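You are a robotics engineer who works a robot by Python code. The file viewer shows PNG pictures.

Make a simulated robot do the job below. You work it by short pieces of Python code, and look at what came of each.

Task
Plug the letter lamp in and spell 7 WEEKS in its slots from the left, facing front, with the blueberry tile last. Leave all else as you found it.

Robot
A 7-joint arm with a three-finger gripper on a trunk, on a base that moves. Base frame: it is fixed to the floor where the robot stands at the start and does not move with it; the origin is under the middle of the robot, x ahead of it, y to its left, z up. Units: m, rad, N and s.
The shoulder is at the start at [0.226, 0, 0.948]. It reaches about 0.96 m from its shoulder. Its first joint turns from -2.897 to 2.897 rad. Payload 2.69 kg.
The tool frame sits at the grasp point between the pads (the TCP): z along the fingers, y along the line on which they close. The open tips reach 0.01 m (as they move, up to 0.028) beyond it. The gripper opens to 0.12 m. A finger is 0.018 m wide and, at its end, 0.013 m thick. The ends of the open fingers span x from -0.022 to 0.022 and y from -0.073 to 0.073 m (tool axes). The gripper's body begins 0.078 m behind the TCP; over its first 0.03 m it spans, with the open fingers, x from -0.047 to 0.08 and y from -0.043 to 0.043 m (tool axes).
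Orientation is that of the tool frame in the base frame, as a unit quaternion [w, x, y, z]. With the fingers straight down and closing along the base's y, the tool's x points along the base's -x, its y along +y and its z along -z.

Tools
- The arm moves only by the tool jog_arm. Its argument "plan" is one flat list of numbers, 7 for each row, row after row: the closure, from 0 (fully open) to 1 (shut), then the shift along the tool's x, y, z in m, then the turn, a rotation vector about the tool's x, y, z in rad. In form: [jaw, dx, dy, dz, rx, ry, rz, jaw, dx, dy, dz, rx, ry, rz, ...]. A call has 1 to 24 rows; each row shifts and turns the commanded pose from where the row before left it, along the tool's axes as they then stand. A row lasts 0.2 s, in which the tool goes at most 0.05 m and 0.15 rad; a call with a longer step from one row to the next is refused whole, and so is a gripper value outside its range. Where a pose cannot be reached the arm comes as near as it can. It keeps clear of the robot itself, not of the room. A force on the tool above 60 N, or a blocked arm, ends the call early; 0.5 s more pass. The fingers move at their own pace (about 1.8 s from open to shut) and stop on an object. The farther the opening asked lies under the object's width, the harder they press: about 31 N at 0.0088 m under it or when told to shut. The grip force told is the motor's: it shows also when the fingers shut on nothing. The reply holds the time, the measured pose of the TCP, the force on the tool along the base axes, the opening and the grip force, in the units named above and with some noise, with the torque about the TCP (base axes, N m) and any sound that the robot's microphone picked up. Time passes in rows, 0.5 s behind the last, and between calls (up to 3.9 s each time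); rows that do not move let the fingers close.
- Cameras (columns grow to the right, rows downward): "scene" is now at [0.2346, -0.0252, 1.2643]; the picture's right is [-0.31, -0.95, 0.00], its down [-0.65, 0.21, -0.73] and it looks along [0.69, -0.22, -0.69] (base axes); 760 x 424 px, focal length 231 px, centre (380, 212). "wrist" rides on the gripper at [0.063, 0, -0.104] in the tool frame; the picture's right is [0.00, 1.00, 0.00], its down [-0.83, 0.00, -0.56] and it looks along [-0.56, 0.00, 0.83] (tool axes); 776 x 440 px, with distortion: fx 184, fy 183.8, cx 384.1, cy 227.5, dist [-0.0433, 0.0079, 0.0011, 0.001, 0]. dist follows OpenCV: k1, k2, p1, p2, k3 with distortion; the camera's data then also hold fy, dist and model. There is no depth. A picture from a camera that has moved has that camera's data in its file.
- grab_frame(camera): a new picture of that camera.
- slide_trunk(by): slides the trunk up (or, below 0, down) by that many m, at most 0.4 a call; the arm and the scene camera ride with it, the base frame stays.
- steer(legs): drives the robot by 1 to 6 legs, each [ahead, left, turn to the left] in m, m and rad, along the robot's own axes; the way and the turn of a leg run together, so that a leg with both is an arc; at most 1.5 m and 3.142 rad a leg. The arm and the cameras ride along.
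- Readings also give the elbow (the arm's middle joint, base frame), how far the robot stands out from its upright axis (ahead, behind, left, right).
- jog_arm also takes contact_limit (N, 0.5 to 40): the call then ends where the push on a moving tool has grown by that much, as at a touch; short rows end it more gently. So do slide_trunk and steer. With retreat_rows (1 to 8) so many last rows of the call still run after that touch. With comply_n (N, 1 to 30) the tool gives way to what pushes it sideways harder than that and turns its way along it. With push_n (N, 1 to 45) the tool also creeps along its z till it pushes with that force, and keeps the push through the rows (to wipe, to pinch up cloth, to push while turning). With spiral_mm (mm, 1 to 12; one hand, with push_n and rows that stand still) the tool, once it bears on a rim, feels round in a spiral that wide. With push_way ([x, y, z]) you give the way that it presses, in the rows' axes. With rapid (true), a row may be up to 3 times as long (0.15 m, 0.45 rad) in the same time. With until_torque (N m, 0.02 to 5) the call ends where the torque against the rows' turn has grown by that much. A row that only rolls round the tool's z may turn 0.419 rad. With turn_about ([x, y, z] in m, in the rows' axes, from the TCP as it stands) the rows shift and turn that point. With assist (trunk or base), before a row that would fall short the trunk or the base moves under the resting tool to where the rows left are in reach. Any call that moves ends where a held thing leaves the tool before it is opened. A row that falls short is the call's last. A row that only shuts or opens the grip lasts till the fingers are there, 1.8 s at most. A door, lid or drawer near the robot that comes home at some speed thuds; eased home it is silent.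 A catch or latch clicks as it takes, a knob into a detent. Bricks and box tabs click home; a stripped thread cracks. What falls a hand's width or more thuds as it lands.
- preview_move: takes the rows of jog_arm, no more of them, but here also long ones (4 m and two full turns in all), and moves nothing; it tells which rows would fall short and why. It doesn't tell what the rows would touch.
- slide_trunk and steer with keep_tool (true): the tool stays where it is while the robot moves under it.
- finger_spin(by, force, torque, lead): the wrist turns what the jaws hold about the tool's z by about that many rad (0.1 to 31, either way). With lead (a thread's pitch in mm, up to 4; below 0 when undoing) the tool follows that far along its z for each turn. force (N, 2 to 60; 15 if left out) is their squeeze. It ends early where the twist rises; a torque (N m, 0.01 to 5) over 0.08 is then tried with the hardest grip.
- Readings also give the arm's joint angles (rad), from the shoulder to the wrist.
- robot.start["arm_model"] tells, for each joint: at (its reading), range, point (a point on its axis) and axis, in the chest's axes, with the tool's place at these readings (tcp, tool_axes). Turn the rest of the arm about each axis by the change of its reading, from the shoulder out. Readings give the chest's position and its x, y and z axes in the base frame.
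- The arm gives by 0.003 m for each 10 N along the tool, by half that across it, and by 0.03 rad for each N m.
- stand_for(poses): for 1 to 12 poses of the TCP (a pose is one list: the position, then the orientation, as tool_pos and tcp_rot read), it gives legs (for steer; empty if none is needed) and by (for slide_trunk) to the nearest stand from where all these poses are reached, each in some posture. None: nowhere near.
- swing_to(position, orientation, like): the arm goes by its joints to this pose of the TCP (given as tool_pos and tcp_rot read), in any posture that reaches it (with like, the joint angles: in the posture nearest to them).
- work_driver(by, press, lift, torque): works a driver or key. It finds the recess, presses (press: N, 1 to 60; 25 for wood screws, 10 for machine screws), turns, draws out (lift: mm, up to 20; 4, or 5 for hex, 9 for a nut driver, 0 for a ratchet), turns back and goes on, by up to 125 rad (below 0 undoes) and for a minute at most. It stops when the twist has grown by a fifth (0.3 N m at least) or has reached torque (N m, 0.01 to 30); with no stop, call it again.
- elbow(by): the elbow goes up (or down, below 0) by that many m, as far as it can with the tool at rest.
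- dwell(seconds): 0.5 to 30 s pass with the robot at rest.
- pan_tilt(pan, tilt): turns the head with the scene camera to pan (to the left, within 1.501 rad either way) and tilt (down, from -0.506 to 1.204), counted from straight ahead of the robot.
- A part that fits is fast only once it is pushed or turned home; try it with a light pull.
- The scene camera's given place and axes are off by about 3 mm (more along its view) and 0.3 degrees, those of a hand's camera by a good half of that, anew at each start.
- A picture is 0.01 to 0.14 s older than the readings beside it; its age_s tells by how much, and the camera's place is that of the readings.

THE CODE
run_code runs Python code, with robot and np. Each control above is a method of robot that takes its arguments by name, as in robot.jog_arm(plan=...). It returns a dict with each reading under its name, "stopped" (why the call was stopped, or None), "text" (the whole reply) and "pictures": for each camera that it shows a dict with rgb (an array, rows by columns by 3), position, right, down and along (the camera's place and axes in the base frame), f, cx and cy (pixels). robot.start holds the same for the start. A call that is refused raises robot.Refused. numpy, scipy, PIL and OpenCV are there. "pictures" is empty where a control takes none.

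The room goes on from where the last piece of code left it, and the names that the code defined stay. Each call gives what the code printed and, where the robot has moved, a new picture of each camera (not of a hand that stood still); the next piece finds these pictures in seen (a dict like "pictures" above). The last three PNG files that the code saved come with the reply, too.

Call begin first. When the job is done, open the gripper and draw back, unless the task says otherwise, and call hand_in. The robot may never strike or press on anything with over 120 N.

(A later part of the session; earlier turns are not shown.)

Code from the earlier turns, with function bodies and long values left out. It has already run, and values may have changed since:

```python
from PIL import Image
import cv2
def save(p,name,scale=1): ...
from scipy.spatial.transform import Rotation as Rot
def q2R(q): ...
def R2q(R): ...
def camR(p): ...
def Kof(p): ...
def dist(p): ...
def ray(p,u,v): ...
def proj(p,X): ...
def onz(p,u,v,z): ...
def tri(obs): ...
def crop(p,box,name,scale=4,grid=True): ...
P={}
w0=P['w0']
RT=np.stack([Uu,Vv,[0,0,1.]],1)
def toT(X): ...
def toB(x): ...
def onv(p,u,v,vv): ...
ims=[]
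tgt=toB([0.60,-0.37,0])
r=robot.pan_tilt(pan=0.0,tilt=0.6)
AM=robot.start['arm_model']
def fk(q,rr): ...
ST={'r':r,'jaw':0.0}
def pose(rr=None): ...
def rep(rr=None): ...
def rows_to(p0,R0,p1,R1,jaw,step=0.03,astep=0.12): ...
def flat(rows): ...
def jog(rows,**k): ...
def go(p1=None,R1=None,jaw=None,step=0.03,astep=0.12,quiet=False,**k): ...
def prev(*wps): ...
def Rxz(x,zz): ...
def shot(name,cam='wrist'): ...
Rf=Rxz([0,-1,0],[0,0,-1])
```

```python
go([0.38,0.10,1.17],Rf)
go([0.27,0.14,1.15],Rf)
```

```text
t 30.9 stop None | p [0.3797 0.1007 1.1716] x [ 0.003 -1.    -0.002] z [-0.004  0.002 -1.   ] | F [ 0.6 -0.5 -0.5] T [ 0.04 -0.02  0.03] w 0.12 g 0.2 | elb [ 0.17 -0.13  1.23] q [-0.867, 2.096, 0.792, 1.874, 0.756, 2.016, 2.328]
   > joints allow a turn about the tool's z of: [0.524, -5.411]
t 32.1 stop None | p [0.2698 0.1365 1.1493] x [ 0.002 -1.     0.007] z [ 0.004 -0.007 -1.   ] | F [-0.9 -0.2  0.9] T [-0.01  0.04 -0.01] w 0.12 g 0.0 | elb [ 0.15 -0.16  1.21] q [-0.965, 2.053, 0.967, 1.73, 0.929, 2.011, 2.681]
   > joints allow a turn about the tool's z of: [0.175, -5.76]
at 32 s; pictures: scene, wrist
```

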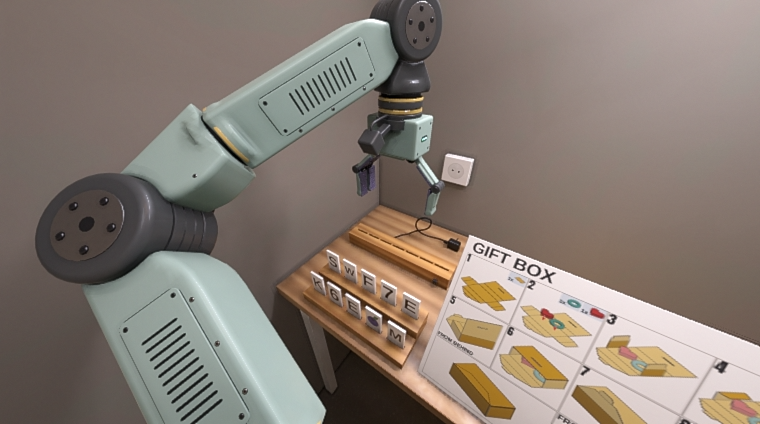

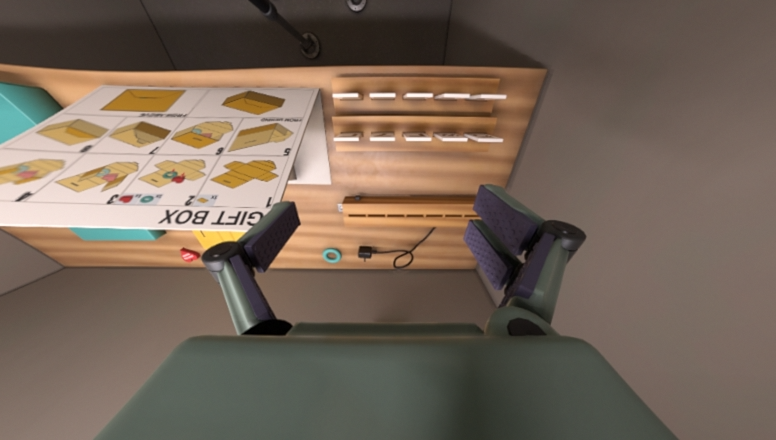

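```python
P['s6']=seen['scene'];P['w6']=seen['wrist']
go([0.27,0.16,1.0],Rf)
shot('w7')
go([0.28,0.33,0.98],Rf)
shot('w8')
def rot180(a): return a[::-1,::-1].copy()
crop(P['w7'],(200,0,640,330),'a.png',3);crop(P['w8'],(200,0,640,330),'b.png',3);
```

```text
t 33.7 stop None | p [0.2671 0.1638 0.9994] x [-0.008 -1.    -0.001] z [-0.006  0.001 -1.   ] | F [-0.3  0.1  1.2] T [0.04 0.01 0.01] w 0.12 g 0.0 | elb [ 0.13 -0.15  1.15] q [-0.967, 1.869, 1.187, 1.99, 1.14, 1.782, 2.63]
   > joints allow a turn about the tool's z of: [0.349, -5.76]
t 35.3 stop None | p [0.2826 0.3315 0.9807] x [ 0.003 -1.     0.002] z [ 0.004 -0.002 -1.   ] | F [ 0.3  0.5 -0.1] T [ 0.01 -0.    0.  ] w 0.12 g 0.0 | elb [ 0.17 -0.    1.14] q [-0.508, 1.868, 1.403, 1.477, 1.281, 1.756, 2.728]
   > joints allow a turn about the tool's z of: [0.175, -5.76]
at 35 s; pictures: scene, wrist, a.png, b.png
```

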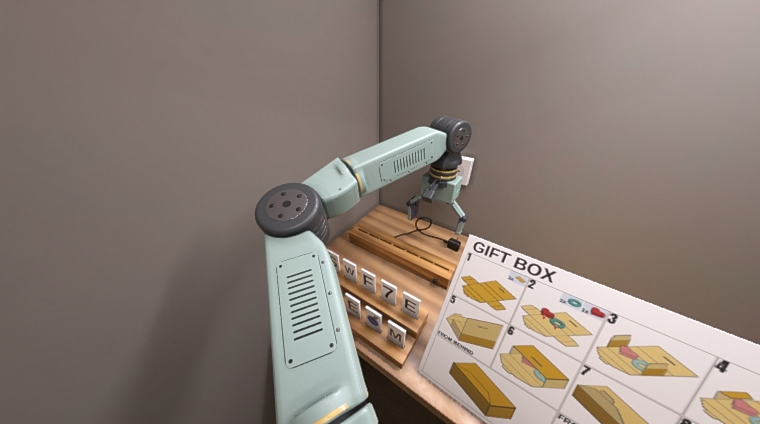

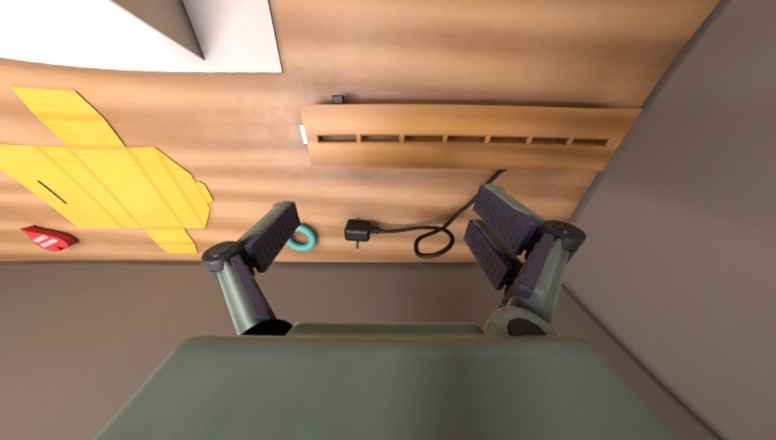

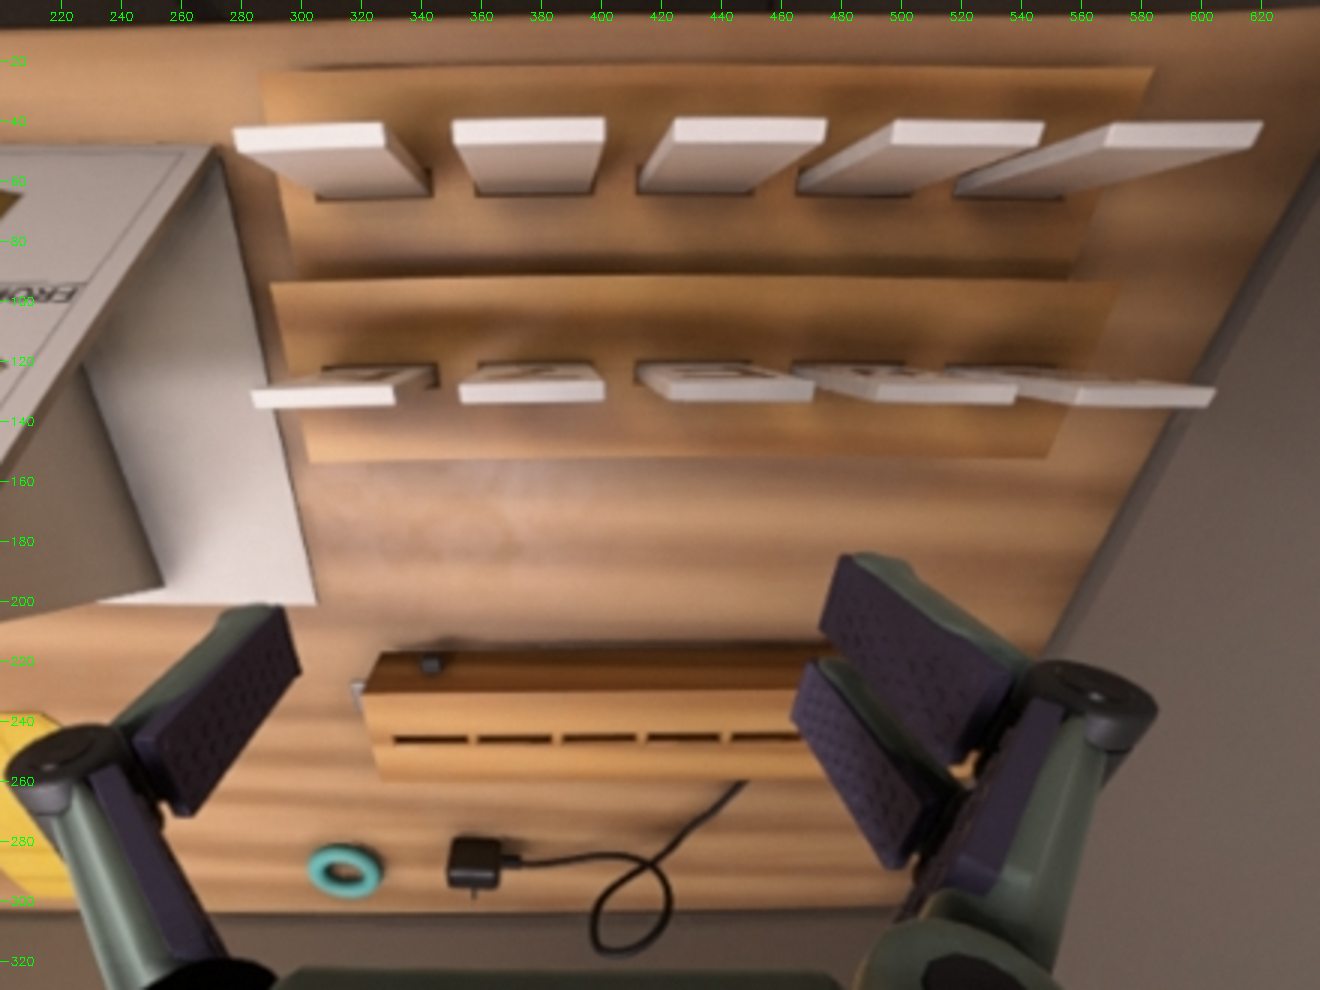

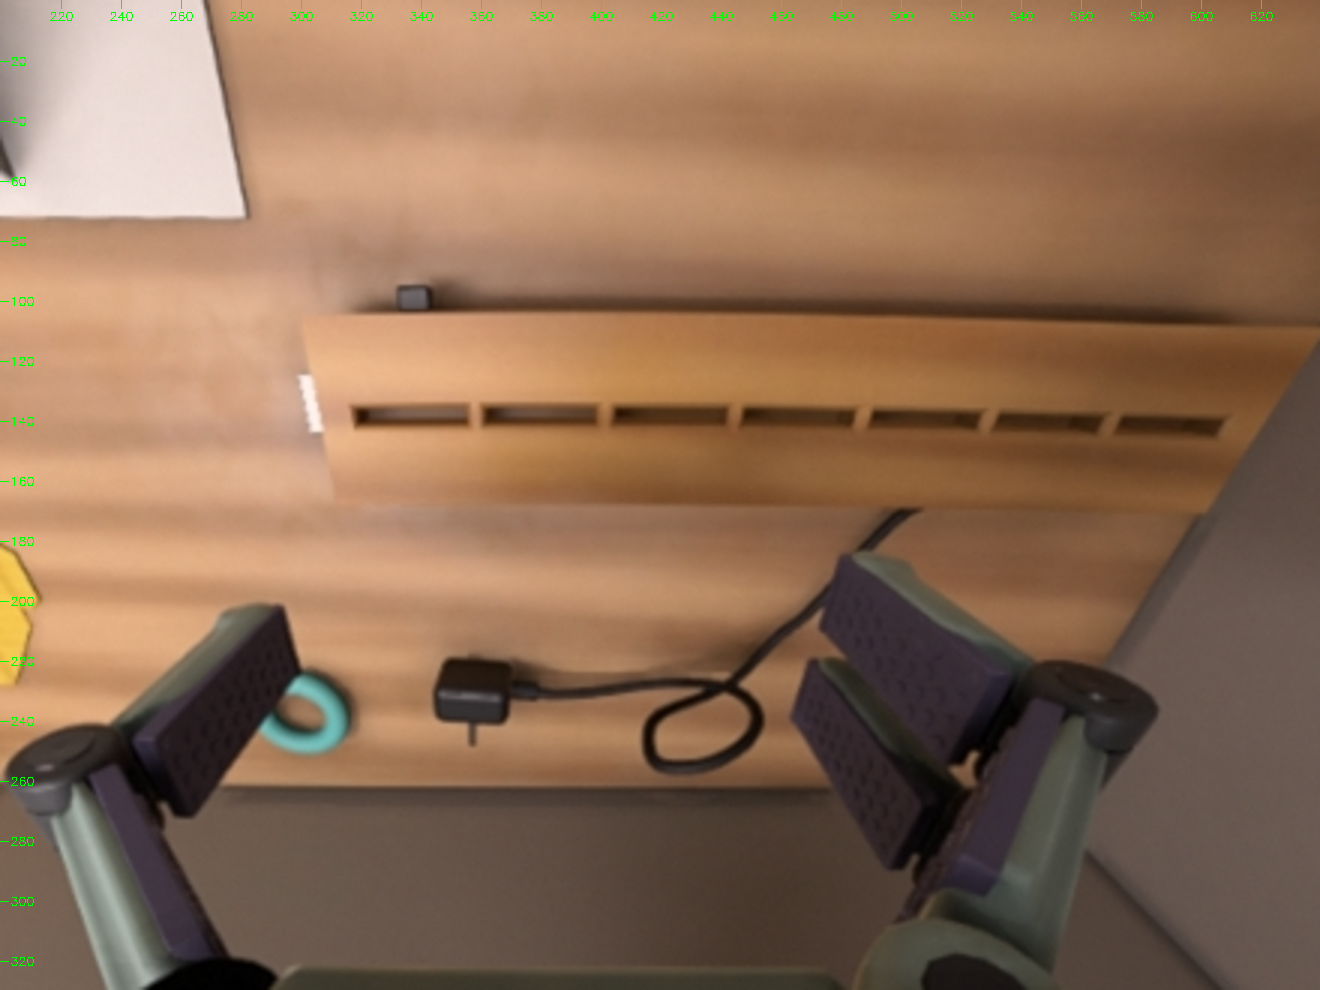

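```python
print(ST['r']['tcp_rot'],ST['r']['tool_pos'])
w7=P['w7'];w8=P['w8'];s6=P['s6']
def T3(*obs):
    X,e=tri(obs);print(toT(X),[list(x) for x in e]);return toT(X)
print('lamp top FR');T3((w7,320.5,230.5),(w8,300,104.5))
print('lamp top BR');T3((w7,326,259.5),(w8,310,166))
print('slot7 right');T3((w7,330.5,246),(w8,316.5,138))
print('board foot');T3((w7,305,201),(w8,281.5,72))
print('prong tip');T3((w7,357.3,299),(w8,356.5,247.5),(s6,457,237))
print('relief');T3((w7,372.5,286.7),(w8,377.5,229.5),(s6,443.5,240))
print('ring');T3((w7,314.5,290),(w8,301,237))
print('socket');T3((s6,455.3,170),(P['t3'],124.5,276))
print('loop');T3((w7,405,317.5),(w8,428,256.5),(s6,424,217))
```

```text
[-0.002, 0.536, 0.844, -0.001] [0.7468, -0.3988, 0.9807]
lamp top FR
[0.3683 0.2663 0.8641] [[np.float64(0.3), np.float64(-0.1)], [np.float64(-0.5), np.float64(-0.0)]]
lamp top BR
[0.3704 0.3283 0.8647] [[np.float64(0.3), np.float64(-0.1)], [np.float64(-0.5), np.float64(0.0)]]
slot7 right
[0.3572 0.2979 0.8642] [[np.float64(0.4), np.float64(-0.1)], [np.float64(-0.7), np.float64(-0.0)]]
board foot
[0.3994 0.2343 0.8227] [[np.float64(0.8), np.float64(-0.1)], [np.float64(-1.3), np.float64(-0.1)]]
prong tip
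[0.3282 0.467  0.848 ] [[np.float64(0.4), np.float64(-0.1)], [np.float64(-0.7), np.float64(0.1)], [np.float64(-0.1), np.float64(0.0)]]
relief
[0.2932 0.4375 0.8378] [[np.float64(0.3), np.float64(0.2)], [np.float64(-0.7), np.float64(0.2)], [np.float64(-0.2), np.float64(0.2)]]
ring
[0.4307 0.4635 0.8255] [[np.float64(1.0), np.float64(-0.4)], [np.float64(-1.4), np.float64(0.3)]]
socket
[0.2699 0.4984 1.0656] [[np.float64(-0.0), np.float64(0.2)], [np.float64(-0.0), np.float64(-0.2)]]
loop
[0.2298 0.4092 0.9264] [[np.float64(1.3), np.float64(0.2)], [np.float64(1.4), np.float64(-2.8)], [np.float64(1.5), np.float64(-0.3)]]
at 35 s; pictures: none, as the robot has not moved
```

```python
def gof(p1=None,R1=None,jaw=None,step=0.03,astep=0.12,tol=0.0007,quiet=False):
    p0,R0=pose(); p1=p0 if p1 is None else np.array(p1,float);R1=R0 if R1 is None else R1
    rr=go(p1,R1,jaw,step,astep,quiet=True)
    for i in range(2):
        p,R=pose()
        if rr['stopped'] or (np.linalg.norm(p-p1)<tol and np.linalg.norm(Rot.from_matrix(R.T@R1).as_rotvec())<0.005): break
        rr=go(p1,R1,jaw,step,astep,quiet=True)
    if not quiet: rep()
    return rr
gof([0.34,0.41,0.98],Rf)
shot('w9')
gof([0.34,0.42,0.90],Rf)
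shot('w10')
crop(P['w10'],(330,130,500,260),'a.png',8);
```

```text
t 37.4 stop None | p [0.3386 0.4109 0.98  ] x [ 0.002 -1.     0.002] z [ 0.004 -0.002 -1.   ] | F [-0.3 -0.2 -1. ] T [0.04 0.01 0.02] w 0.12 g 0.1 | elb [0.24 0.07 1.14] q [-0.215, 1.868, 1.475, 1.171, 1.325, 1.77, 2.752]
   > joints allow a turn about the tool's z of: [0.175, -5.76]
t 39.4 stop None | p [0.3401 0.421  0.8994] x [ 0.002 -1.    -0.006] z [-0.002  0.006 -1.   ] | F [-1.  -0.3  0.1] T [ 0.01 -0.02  0.  ] w 0.12 g 0.1 | elb [0.23 0.08 1.1 ] q [-0.225, 1.763, 1.543, 1.239, 1.401, 1.655, 2.724]
   > joints allow a turn about the tool's z of: [0.175, -5.934]
at 39 s; pictures: scene, wrist, a.png
```

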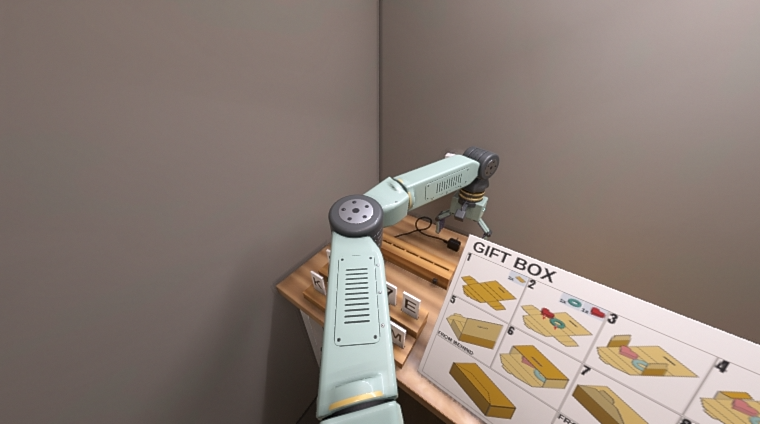

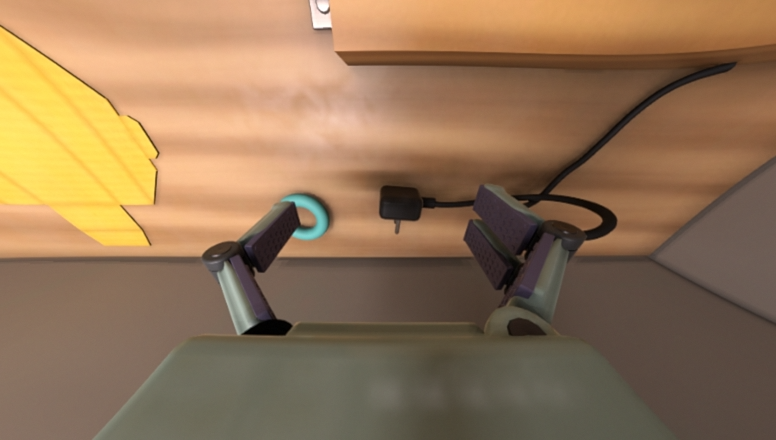

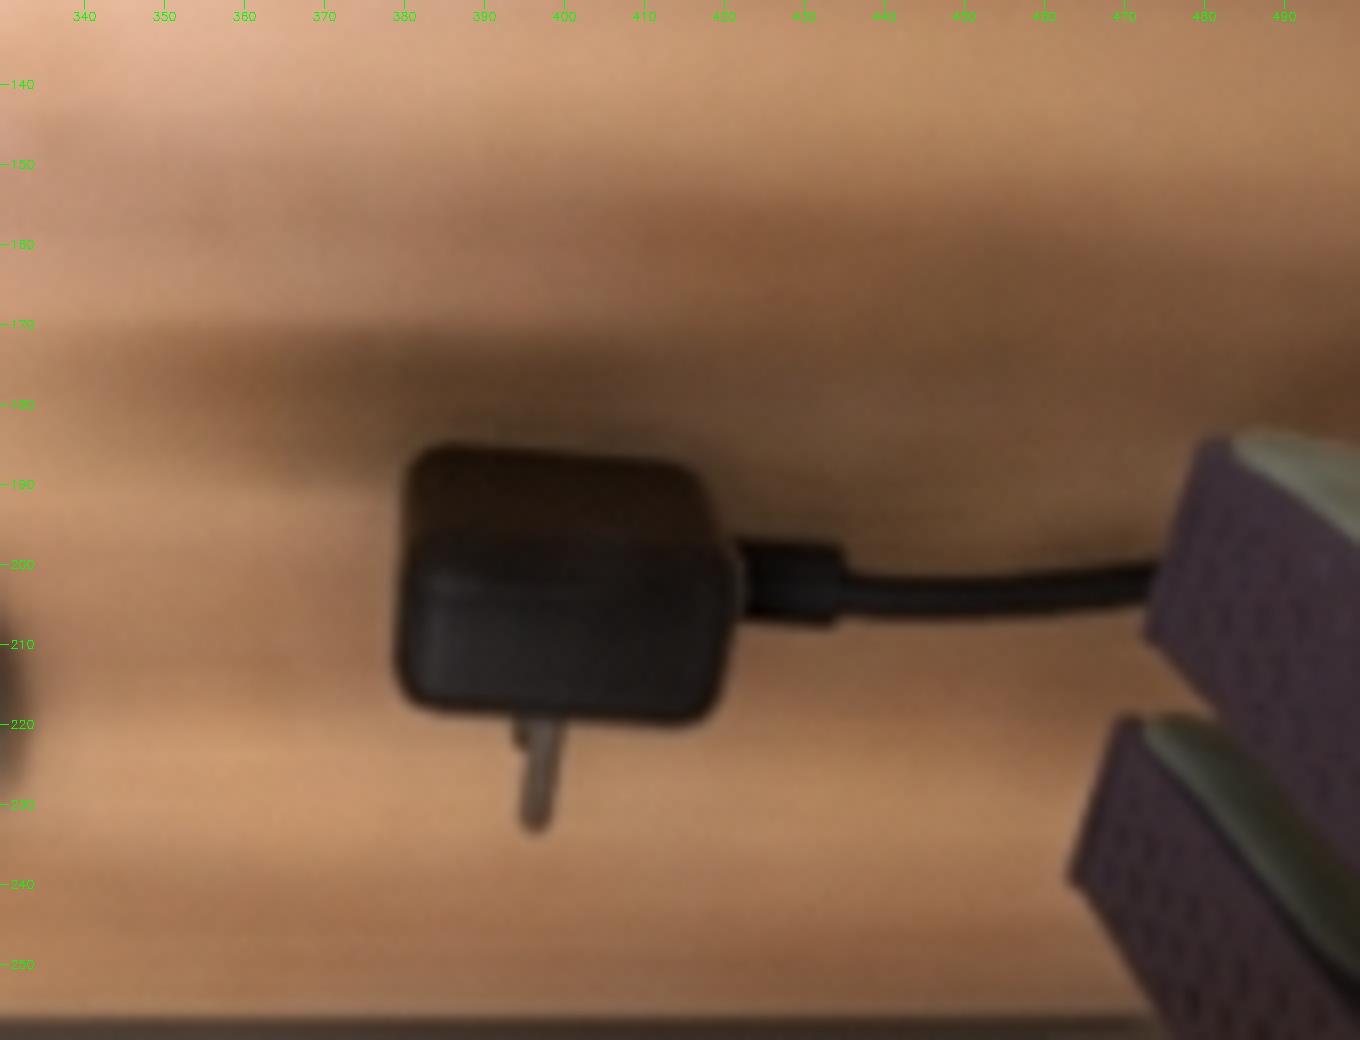

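```python
gof([0.35,0.39,0.96],Rf,quiet=True)
Rr=Rxz([1,0,0],[0,0,-1])
gof([0.36,0.39,0.96],Rr,quiet=True)
gof([0.40,0.40,0.885],Rr)
shot('w11')
crop(P['w11'],(230,150,430,320),'a.png',6);
```

```text
t 48.1 stop None | p [0.4018 0.4002 0.8858] x [1.    0.006 0.002] z [ 0.002 -0.    -1.   ] | F [-0.   0.2  0.4] T [ 0.03 -0.    0.01] w 0.12 g 0.0 | elb [0.24 0.08 1.12] q [-0.204, 1.854, 1.665, 1.393, 1.272, 1.532, 1.005]
   > joints allow a turn about the tool's z of: [1.92, -4.014]
at 48 s; pictures: scene, wrist, a.png
```

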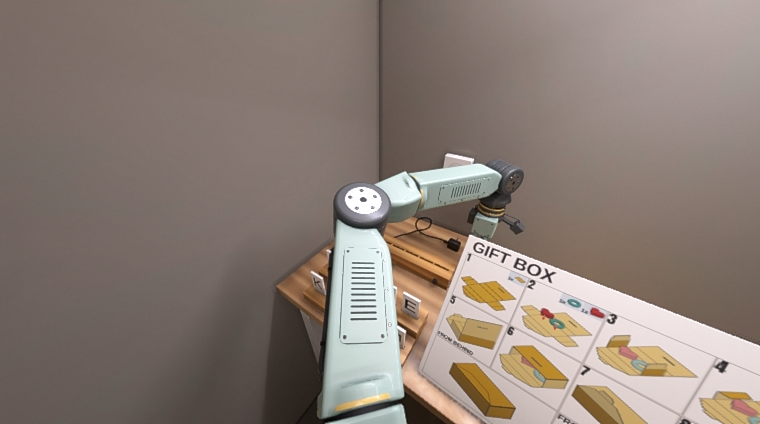

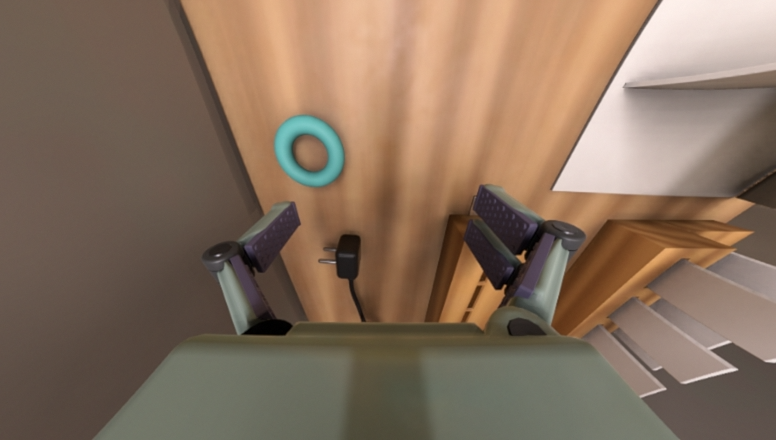

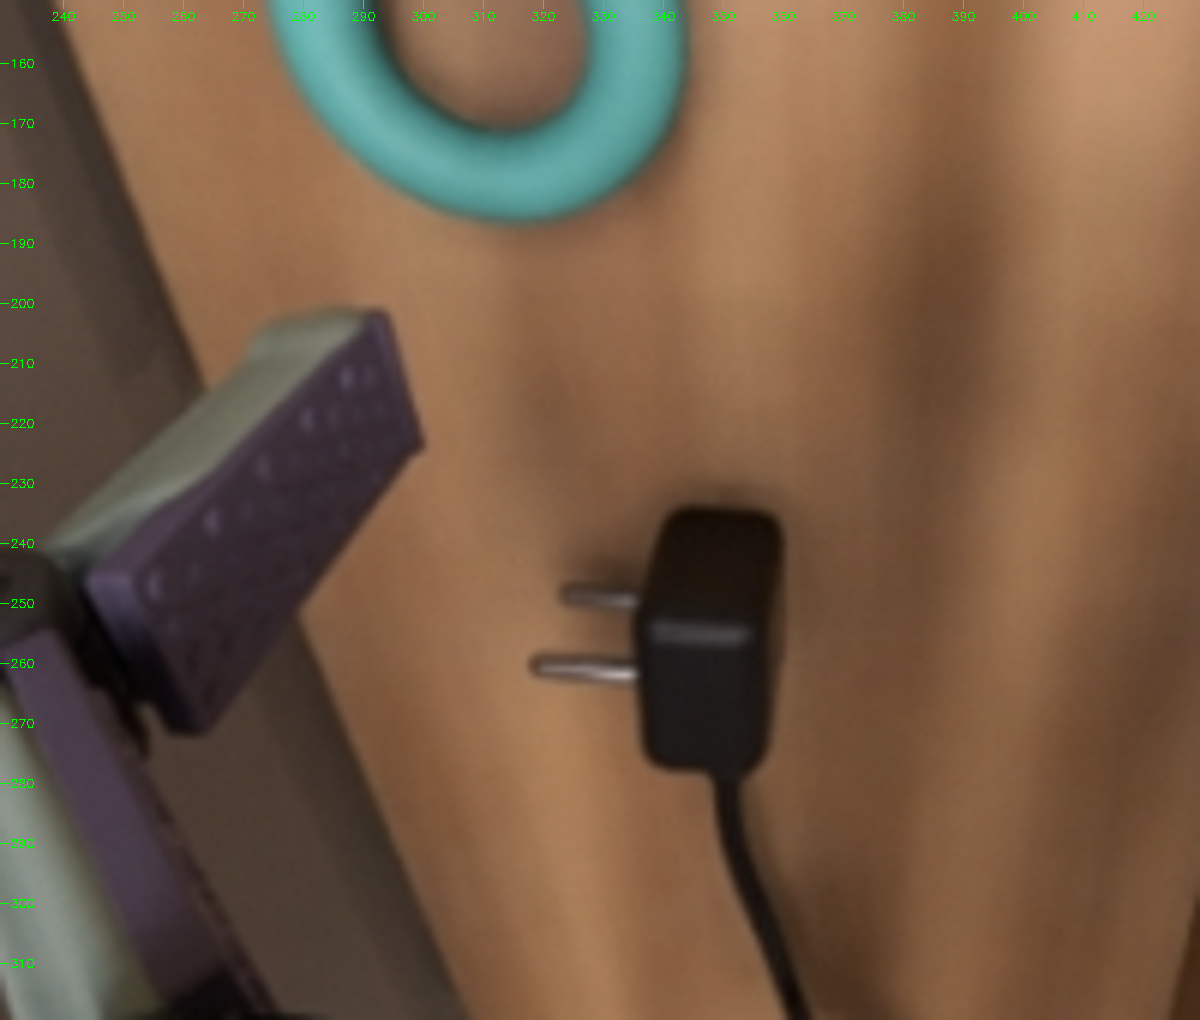

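```python
def T3(*obs):
    X,e=tri(obs);print(toT(X),np.array(e).tolist());return toT(X)
w9=P['w9'];w10=P['w10'];w11=P['w11']
a=T3((w10,396.3,233),(w11,318,260.3),(w8,356.5,247.5))
b=T3((w10,394.8,223),(w11,323,248.3))
T3((w10,435,203.5),(w8,378,229.5),(w7,372.7,286.7))
T3((w10,305,217),(w11,309.5,150.5),(w8,301,237))
T3((w11,552,189.5),(w8,281.5,72),(w7,305,201))
def overlay(p,pts,box,name,scale=8,edges=None):
    a=crop(p,box,None,scale);uv=proj(p,np.array([toB(x) for x in pts]))
    q=[(int(round((u-box[0]+0.5)*scale)),int(round((v-box[1]+0.5)*scale))) for u,v in uv]
    for x in q: cv2.circle(a,x,2,(255,0,0),-1)
    for i,j in edges or []: cv2.line(a,q[i],q[j],(0,255,255),1)
    if name: Image.fromarray(a).save(name)
    return a
BE=[(0,1),(0,2),(1,3),(2,3),(4,5),(4,6),(5,7),(6,7),(0,4),(1,5),(2,6),(3,7)]
def boxpts(c,h,R=np.eye(3)): return [np.array(c)+R@(np.array(h)*[i,j,k]) for i in(-1,1) for j in(-1,1) for k in(-1,1)]
Rz=lambda a:Rot.from_rotvec([0,0,a]).as_matrix()
pts=boxpts([0.327,0.4355,0.84],[0.018,0.0115,0.018],Rz(-0.07))
A=overlay(w10,pts,(365,170,445,245),None,8,BE);B=overlay(w11,pts,(305,220,385,295),None,8,BE)
Image.fromarray(np.hstack([A,B])).save('a.png')
```

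```text
[0.3271 0.4686 0.8475] [[0.1, -0.0], [1.0, -0.7], [0.1, 0.7]]
[0.3276 0.4687 0.8291] [[0.1, 0.5], [0.4, -0.2]]
[0.2915 0.4368 0.8392] [[-1.6, -1.6], [-0.2, 0.4], [0.8, 0.5]]
[0.4312 0.466  0.8205] [[0.3, 0.2], [-0.2, 0.2], [-0.3, -0.3]]
[0.3992 0.2342 0.8232] [[-0.0, -0.1], [-1.3, -0.3], [0.8, -0.1]]
at 48 s; pictures: a.png
```

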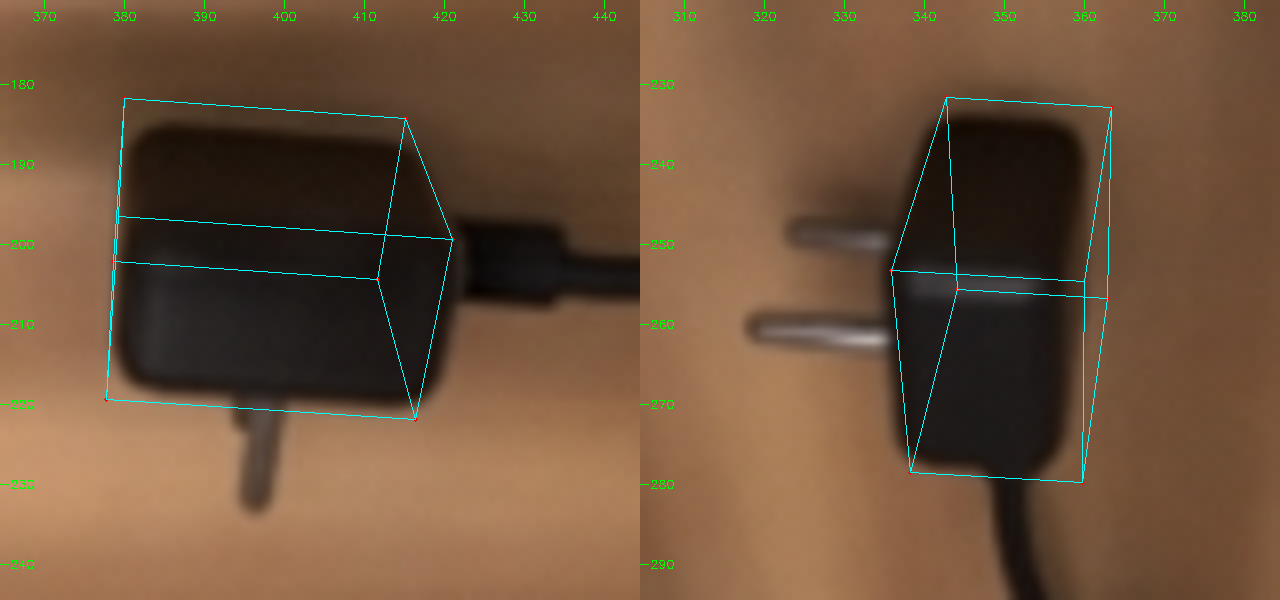

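```python
gof([0.36,0.39,0.96],Rr,quiet=True)
Rw=Rxz([0,1,0],[0,0,-1])
gof([0.28,0.33,1.03],Rr,quiet=True)
gof([0.27,0.30,1.04],Rw)
Rh=Rxz([0,0,1],[0,1,0])
prev(([0.27,0.42,1.06],Rh))
```

```text
t 57.2 stop None | p [0.268  0.3014 1.0383] x [-0.006  1.     0.006] z [ 0.001  0.006 -1.   ] | F [-0.6 -0.3  0.2] T [-0.06  0.03  0.  ] w 0.12 g 0.0 | elb [ 0.18 -0.04  1.19] q [-0.602, 2.025, 1.401, 1.477, 1.127, 1.759, -0.351]
   > joints allow a turn about the tool's z of: [3.316, -2.618]
6 every row is in reach
at 57 s; pictures: scene, wrist
```

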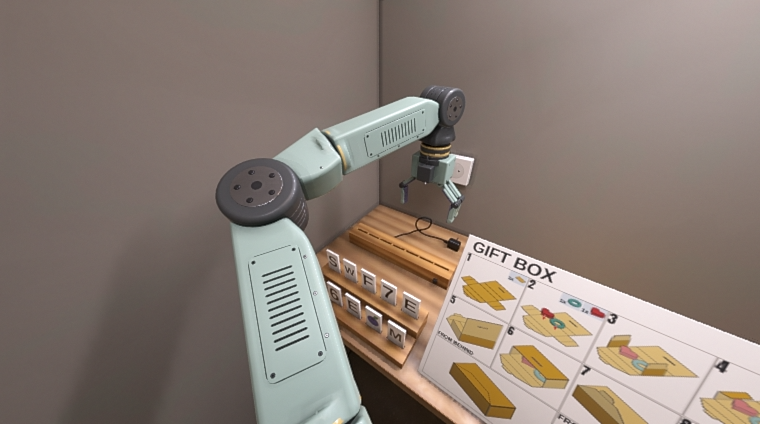

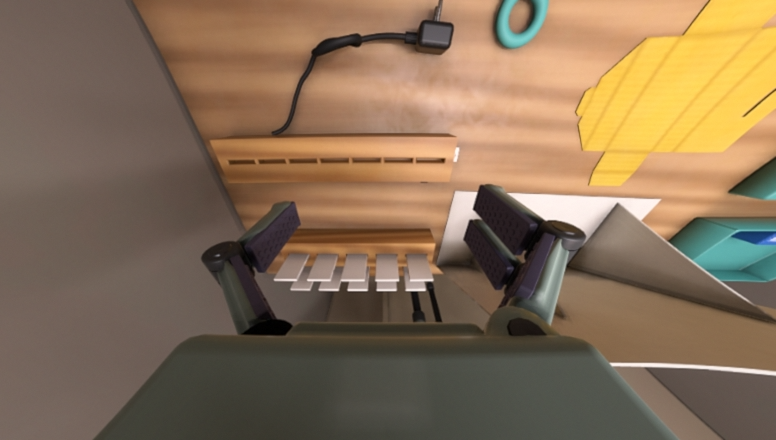

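```python
P['w12']=seen['wrist'];crop(seen['scene'],(380,120,490,240),'a.png',8)
gof([0.265,0.36,1.05],Rxz([0,0.7,0.7],[0,0.7,-0.7]))
shot('w13')
gof([0.265,0.42,1.05],Rh)
shot('w14')
```

```text
t 60.3 stop None | p [0.2652 0.358  1.0501] x [0.005 0.704 0.71 ] z [-0.     0.71  -0.704] | F [ 0.  -0.2  0.4] T [-0.    0.01 -0.03] w 0.12 g 0.2 | elb [ 0.12 -0.12  1.12] q [-0.878, 1.784, 1.211, 1.932, 1.637, 1.136, -0.56]
   > joints allow a turn about the tool's z of: [3.491, -2.443]
t 63.2 stop None | p [0.265  0.4202 1.0502] x [-0.003 -0.     1.   ] z [-0.001  1.     0.   ] | F [-0.1  0.4 -0.3] T [-0.01 -0.02  0.02] w 0.12 g 0.2 | elb [ 0.13 -0.12  0.92] q [-0.871, 1.232, 1.293, 2.093, 2.728, 0.653, -0.878]
   > joints allow a turn about the tool's z of: [4.189, -3.84]
at 63 s; pictures: scene, wrist, a.png
```

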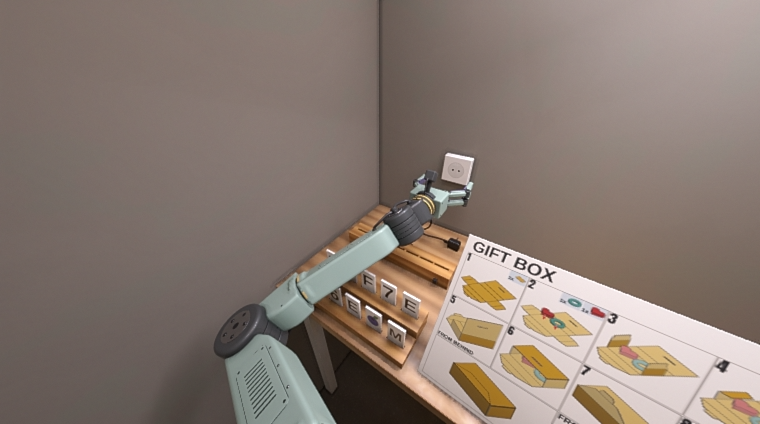

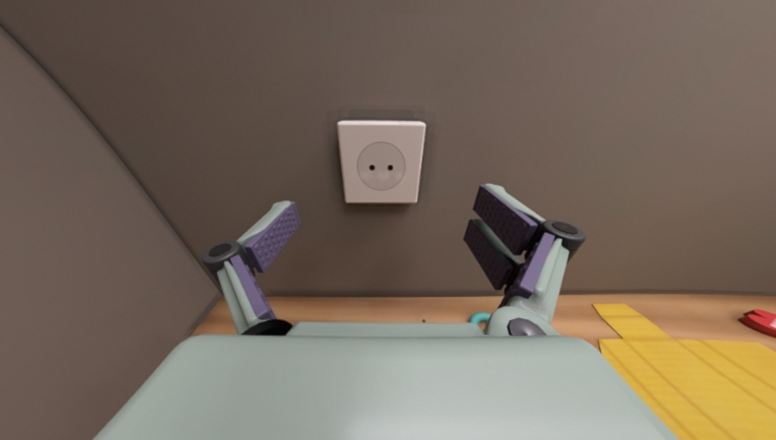

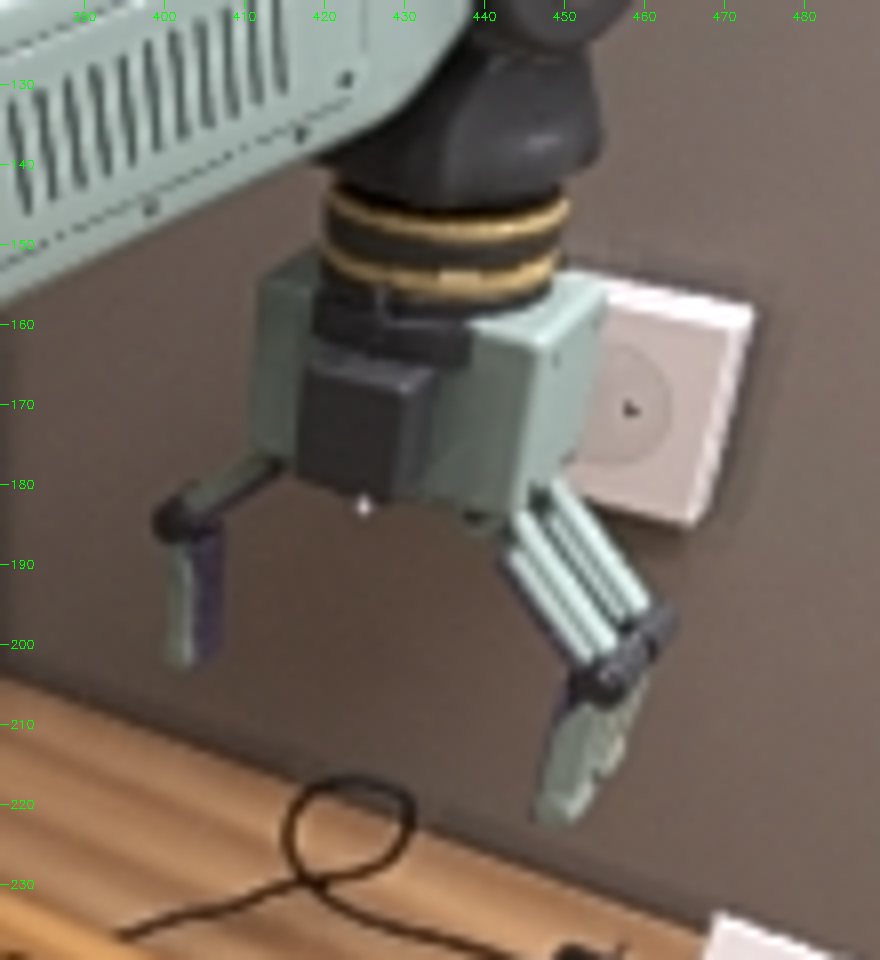

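```python
ST['r']=robot.elbow(by=0.16);rep()
gof([0.265,0.45,1.0+0.02],Rh)
shot('w15')
gof([0.21,0.44,1.06],Rh)
shot('w16')
A=crop(P['w14'],(330,110,440,210),None,6);B=crop(P['w15'],(320,55,450,175),None,6)
crop(P['w14'],(330,110,440,210),'a.png',8);crop(P['w15'],(310,30,460,170),'b.png',7);crop(P['w16'],(380,100,530,230),'c.png',7);
```

```text
t 64.1 stop None | p [0.2649 0.4203 1.05  ] x [-0.005  0.     1.   ] z [-0.003  1.    -0.   ] | F [-0.1  0.4  0.2] T [-0.01  0.02  0.02] w 0.12 g 0.0 | elb [ 0.11 -0.13  0.96] q [-0.908, 1.382, 1.395, 2.093, 2.843, 0.597, -1.129]
   > out of reach, approached as far as the arm can: row 1
t 66.2 stop None | p [0.2641 0.4496 1.0199] x [-0.003 -0.     1.   ] z [-0.001  1.     0.   ] | F [-0.   0.7  0.2] T [-0.04 -0.01  0.02] w 0.12 g 0.1 | elb [ 0.14 -0.1   0.91] q [-0.815, 1.203, 1.346, 2.0, 2.831, 0.592, -0.92]
   > joints allow a turn about the tool's z of: [4.014, -4.014]
t 68.3 stop None | p [0.2094 0.4404 1.0607] x [0.004 0.001 1.   ] z [ 0.005  1.    -0.001] | F [-0.8 -0.2 -0.5] T [-0.01  0.    0.01] w 0.12 g 0.0 | elb [ 0.12 -0.12  0.94] q [-0.874, 1.283, 1.271, 1.927, 2.553, 0.513, -0.731]
   > joints allow a turn about the tool's z of: [4.189, -4.014]
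at 68 s; pictures: scene, wrist, a.png, b.png, c.png
```

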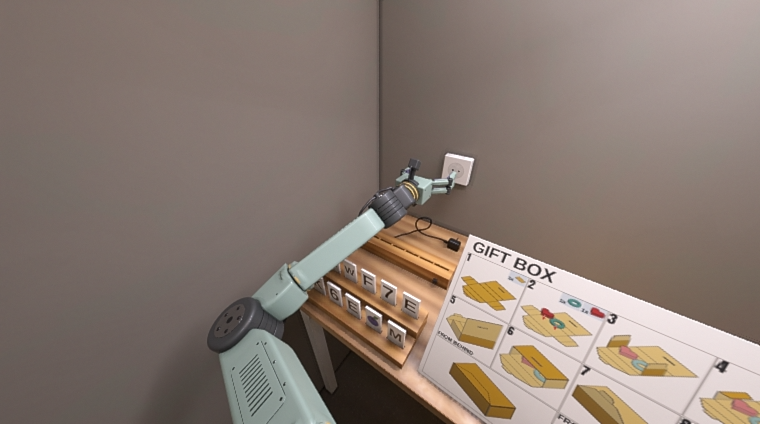

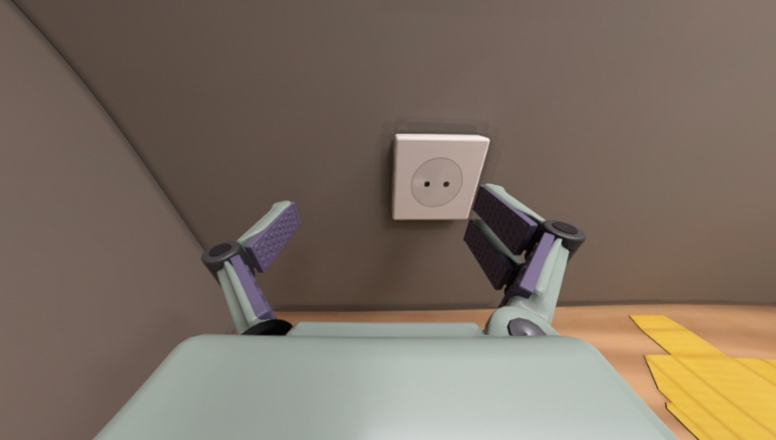

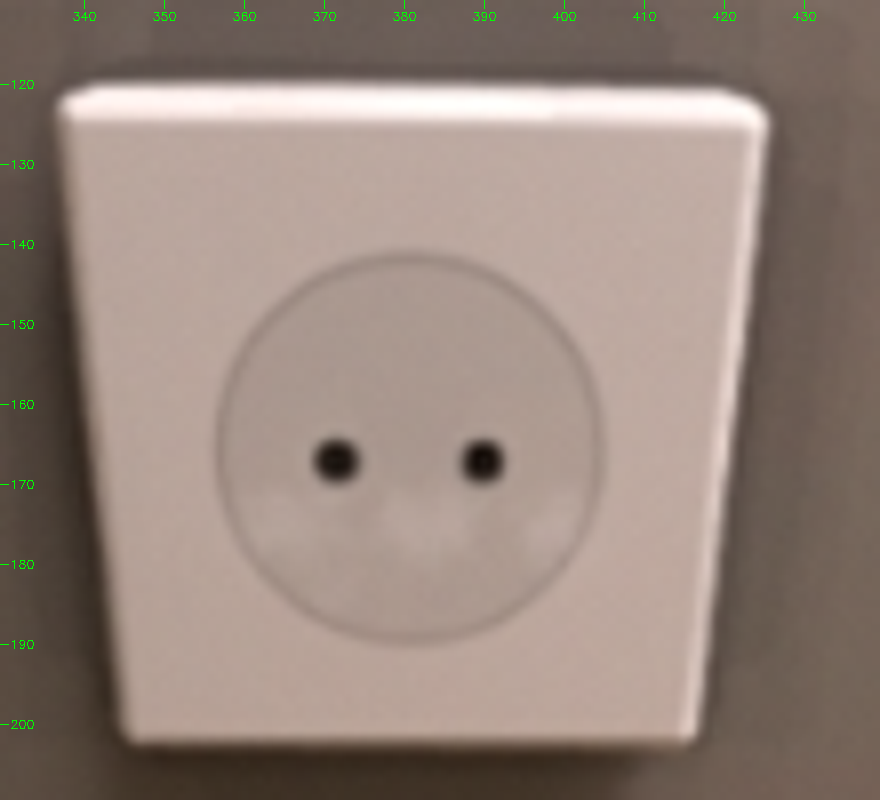

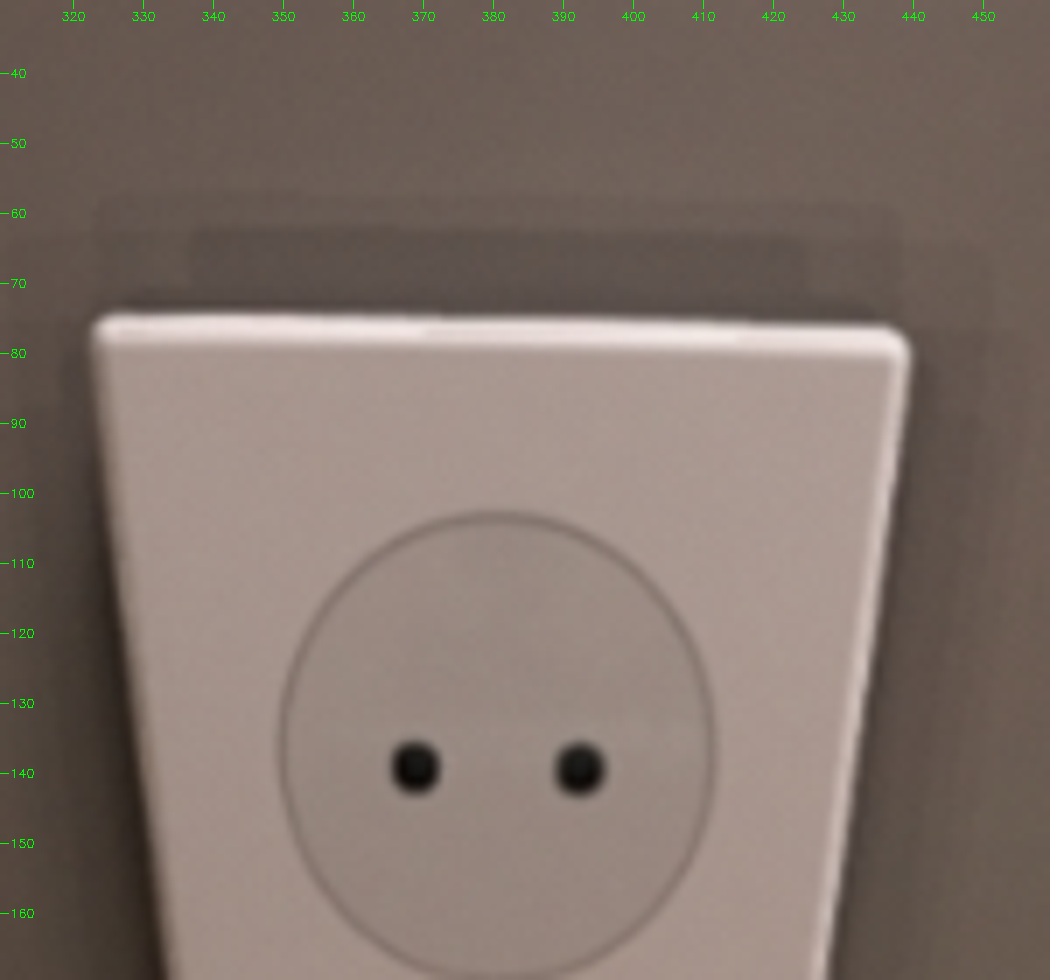

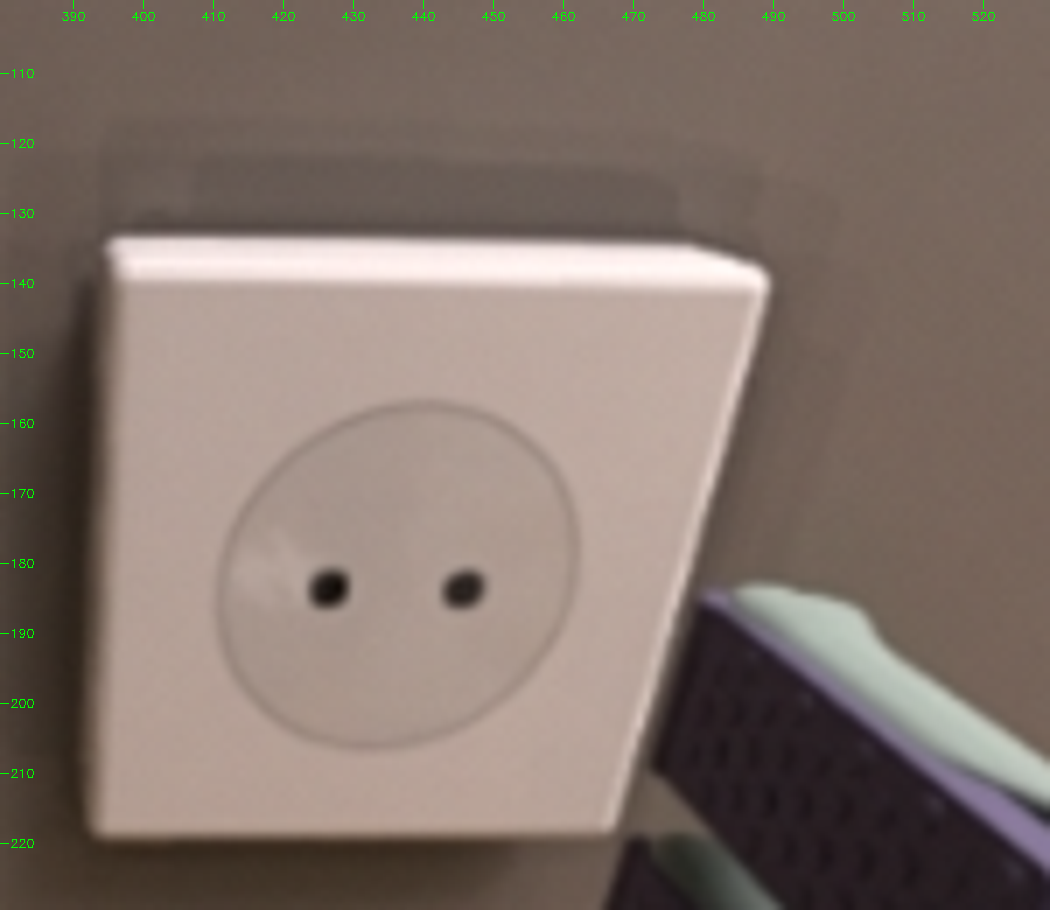

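```python
def blob(p,u,v,rad=6):
    g=p['rgb'].astype(float).mean(2);u0,v0=int(round(u)),int(round(v))
    w=g[v0-rad:v0+rad+1,u0-rad:u0+rad+1];bg=np.percentile(w,75);m=np.clip(bg-w-0.15*(bg-w.min()),0,None)
    yy,xx=np.mgrid[v0-rad:v0+rad+1,u0-rad:u0+rad+1];return (m*xx).sum()/m.sum(),(m*yy).sum()/m.sum()
HL={'w14':(371.5,167),'w15':(369,139),'w16':(426.5,183.6)};HR={'w14':(390,167),'w15':(392.5,139.5),'w16':(445.6,183.7)}
HL={k:blob(P[k],*x) for k,x in HL.items()};HR={k:blob(P[k],*x) for k,x in HR.items()}
hl=T3(*[(P[k],*x) for k,x in HL.items()]);hr=T3(*[(P[k],*x) for k,x in HR.items()]);print(hr-hl)
def segd(a,b,lo,hi):
    t=np.linspace(0,1,40)[:,None];X=a+(b-a)*t
    return np.linalg.norm(np.maximum(0,np.maximum(np.array(lo)-X,X-np.array(hi))),axis=1).min()
def clear(rr=None):
    rr=rr or ST['r'];J,tcp,Rt=fk(rr['joint angles'],rr)
    sh,el,wr=J[1],J[3],J[5]
    t=np.linspace(0,1,30)[:,None];E=np.array([0.405,0.035,0.825])+t*np.array([0,0.14,0.285])
    def sd(a,b):
        X=a+(b-a)*t;return np.linalg.norm(X[:,None]-E[None],axis=2).min()
    return dict(tiles=round(min(segd(el,wr,[0.08,0.04,0.8],[0.35,0.13,0.93]),segd(sh,el,[0.08,0.04,0.8],[0.35,0.13,0.93])),3),board=round(min(sd(el,wr),sd(sh,el),sd(wr,tcp)),3),wall=round(min(el[0],wr[0])+0.02,3))
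print(clear())
gof([0.25,0.38,1.07],Rxz([0,0.7,0.7],[0,0.7,-0.7]));print(clear())
shot('w17')
```

```text
[0.252  0.5092 1.0601] [[-0.5, 0.4], [-0.4, 1.4], [1.0, -1.5]]
[0.271  0.5096 1.06  ] [[-0.4, 0.5], [-0.6, 1.3], [1.1, -1.5]]
[ 0.019   0.0005 -0.0001]
{'tiles': np.float64(0.063), 'board': np.float64(0.201), 'wall': np.float64(0.142)}
t 71.0 stop None | p [0.2489 0.3833 1.0704] x [0.003 0.706 0.708] z [ 0.001  0.708 -0.706] | F [-0.9  0.1 -0.7] T [0.   0.01 0.01] w 0.12 g 0.1 | elb [ 0.13 -0.11  1.14] q [-0.84, 1.854, 1.241, 1.805, 1.559, 1.101, -0.485]
   > joints allow a turn about the tool's z of: [3.491, -2.443]
{'tiles': np.float64(0.242), 'board': np.float64(0.195), 'wall': np.float64(0.15)}
at 71 s; pictures: scene, wrist
```

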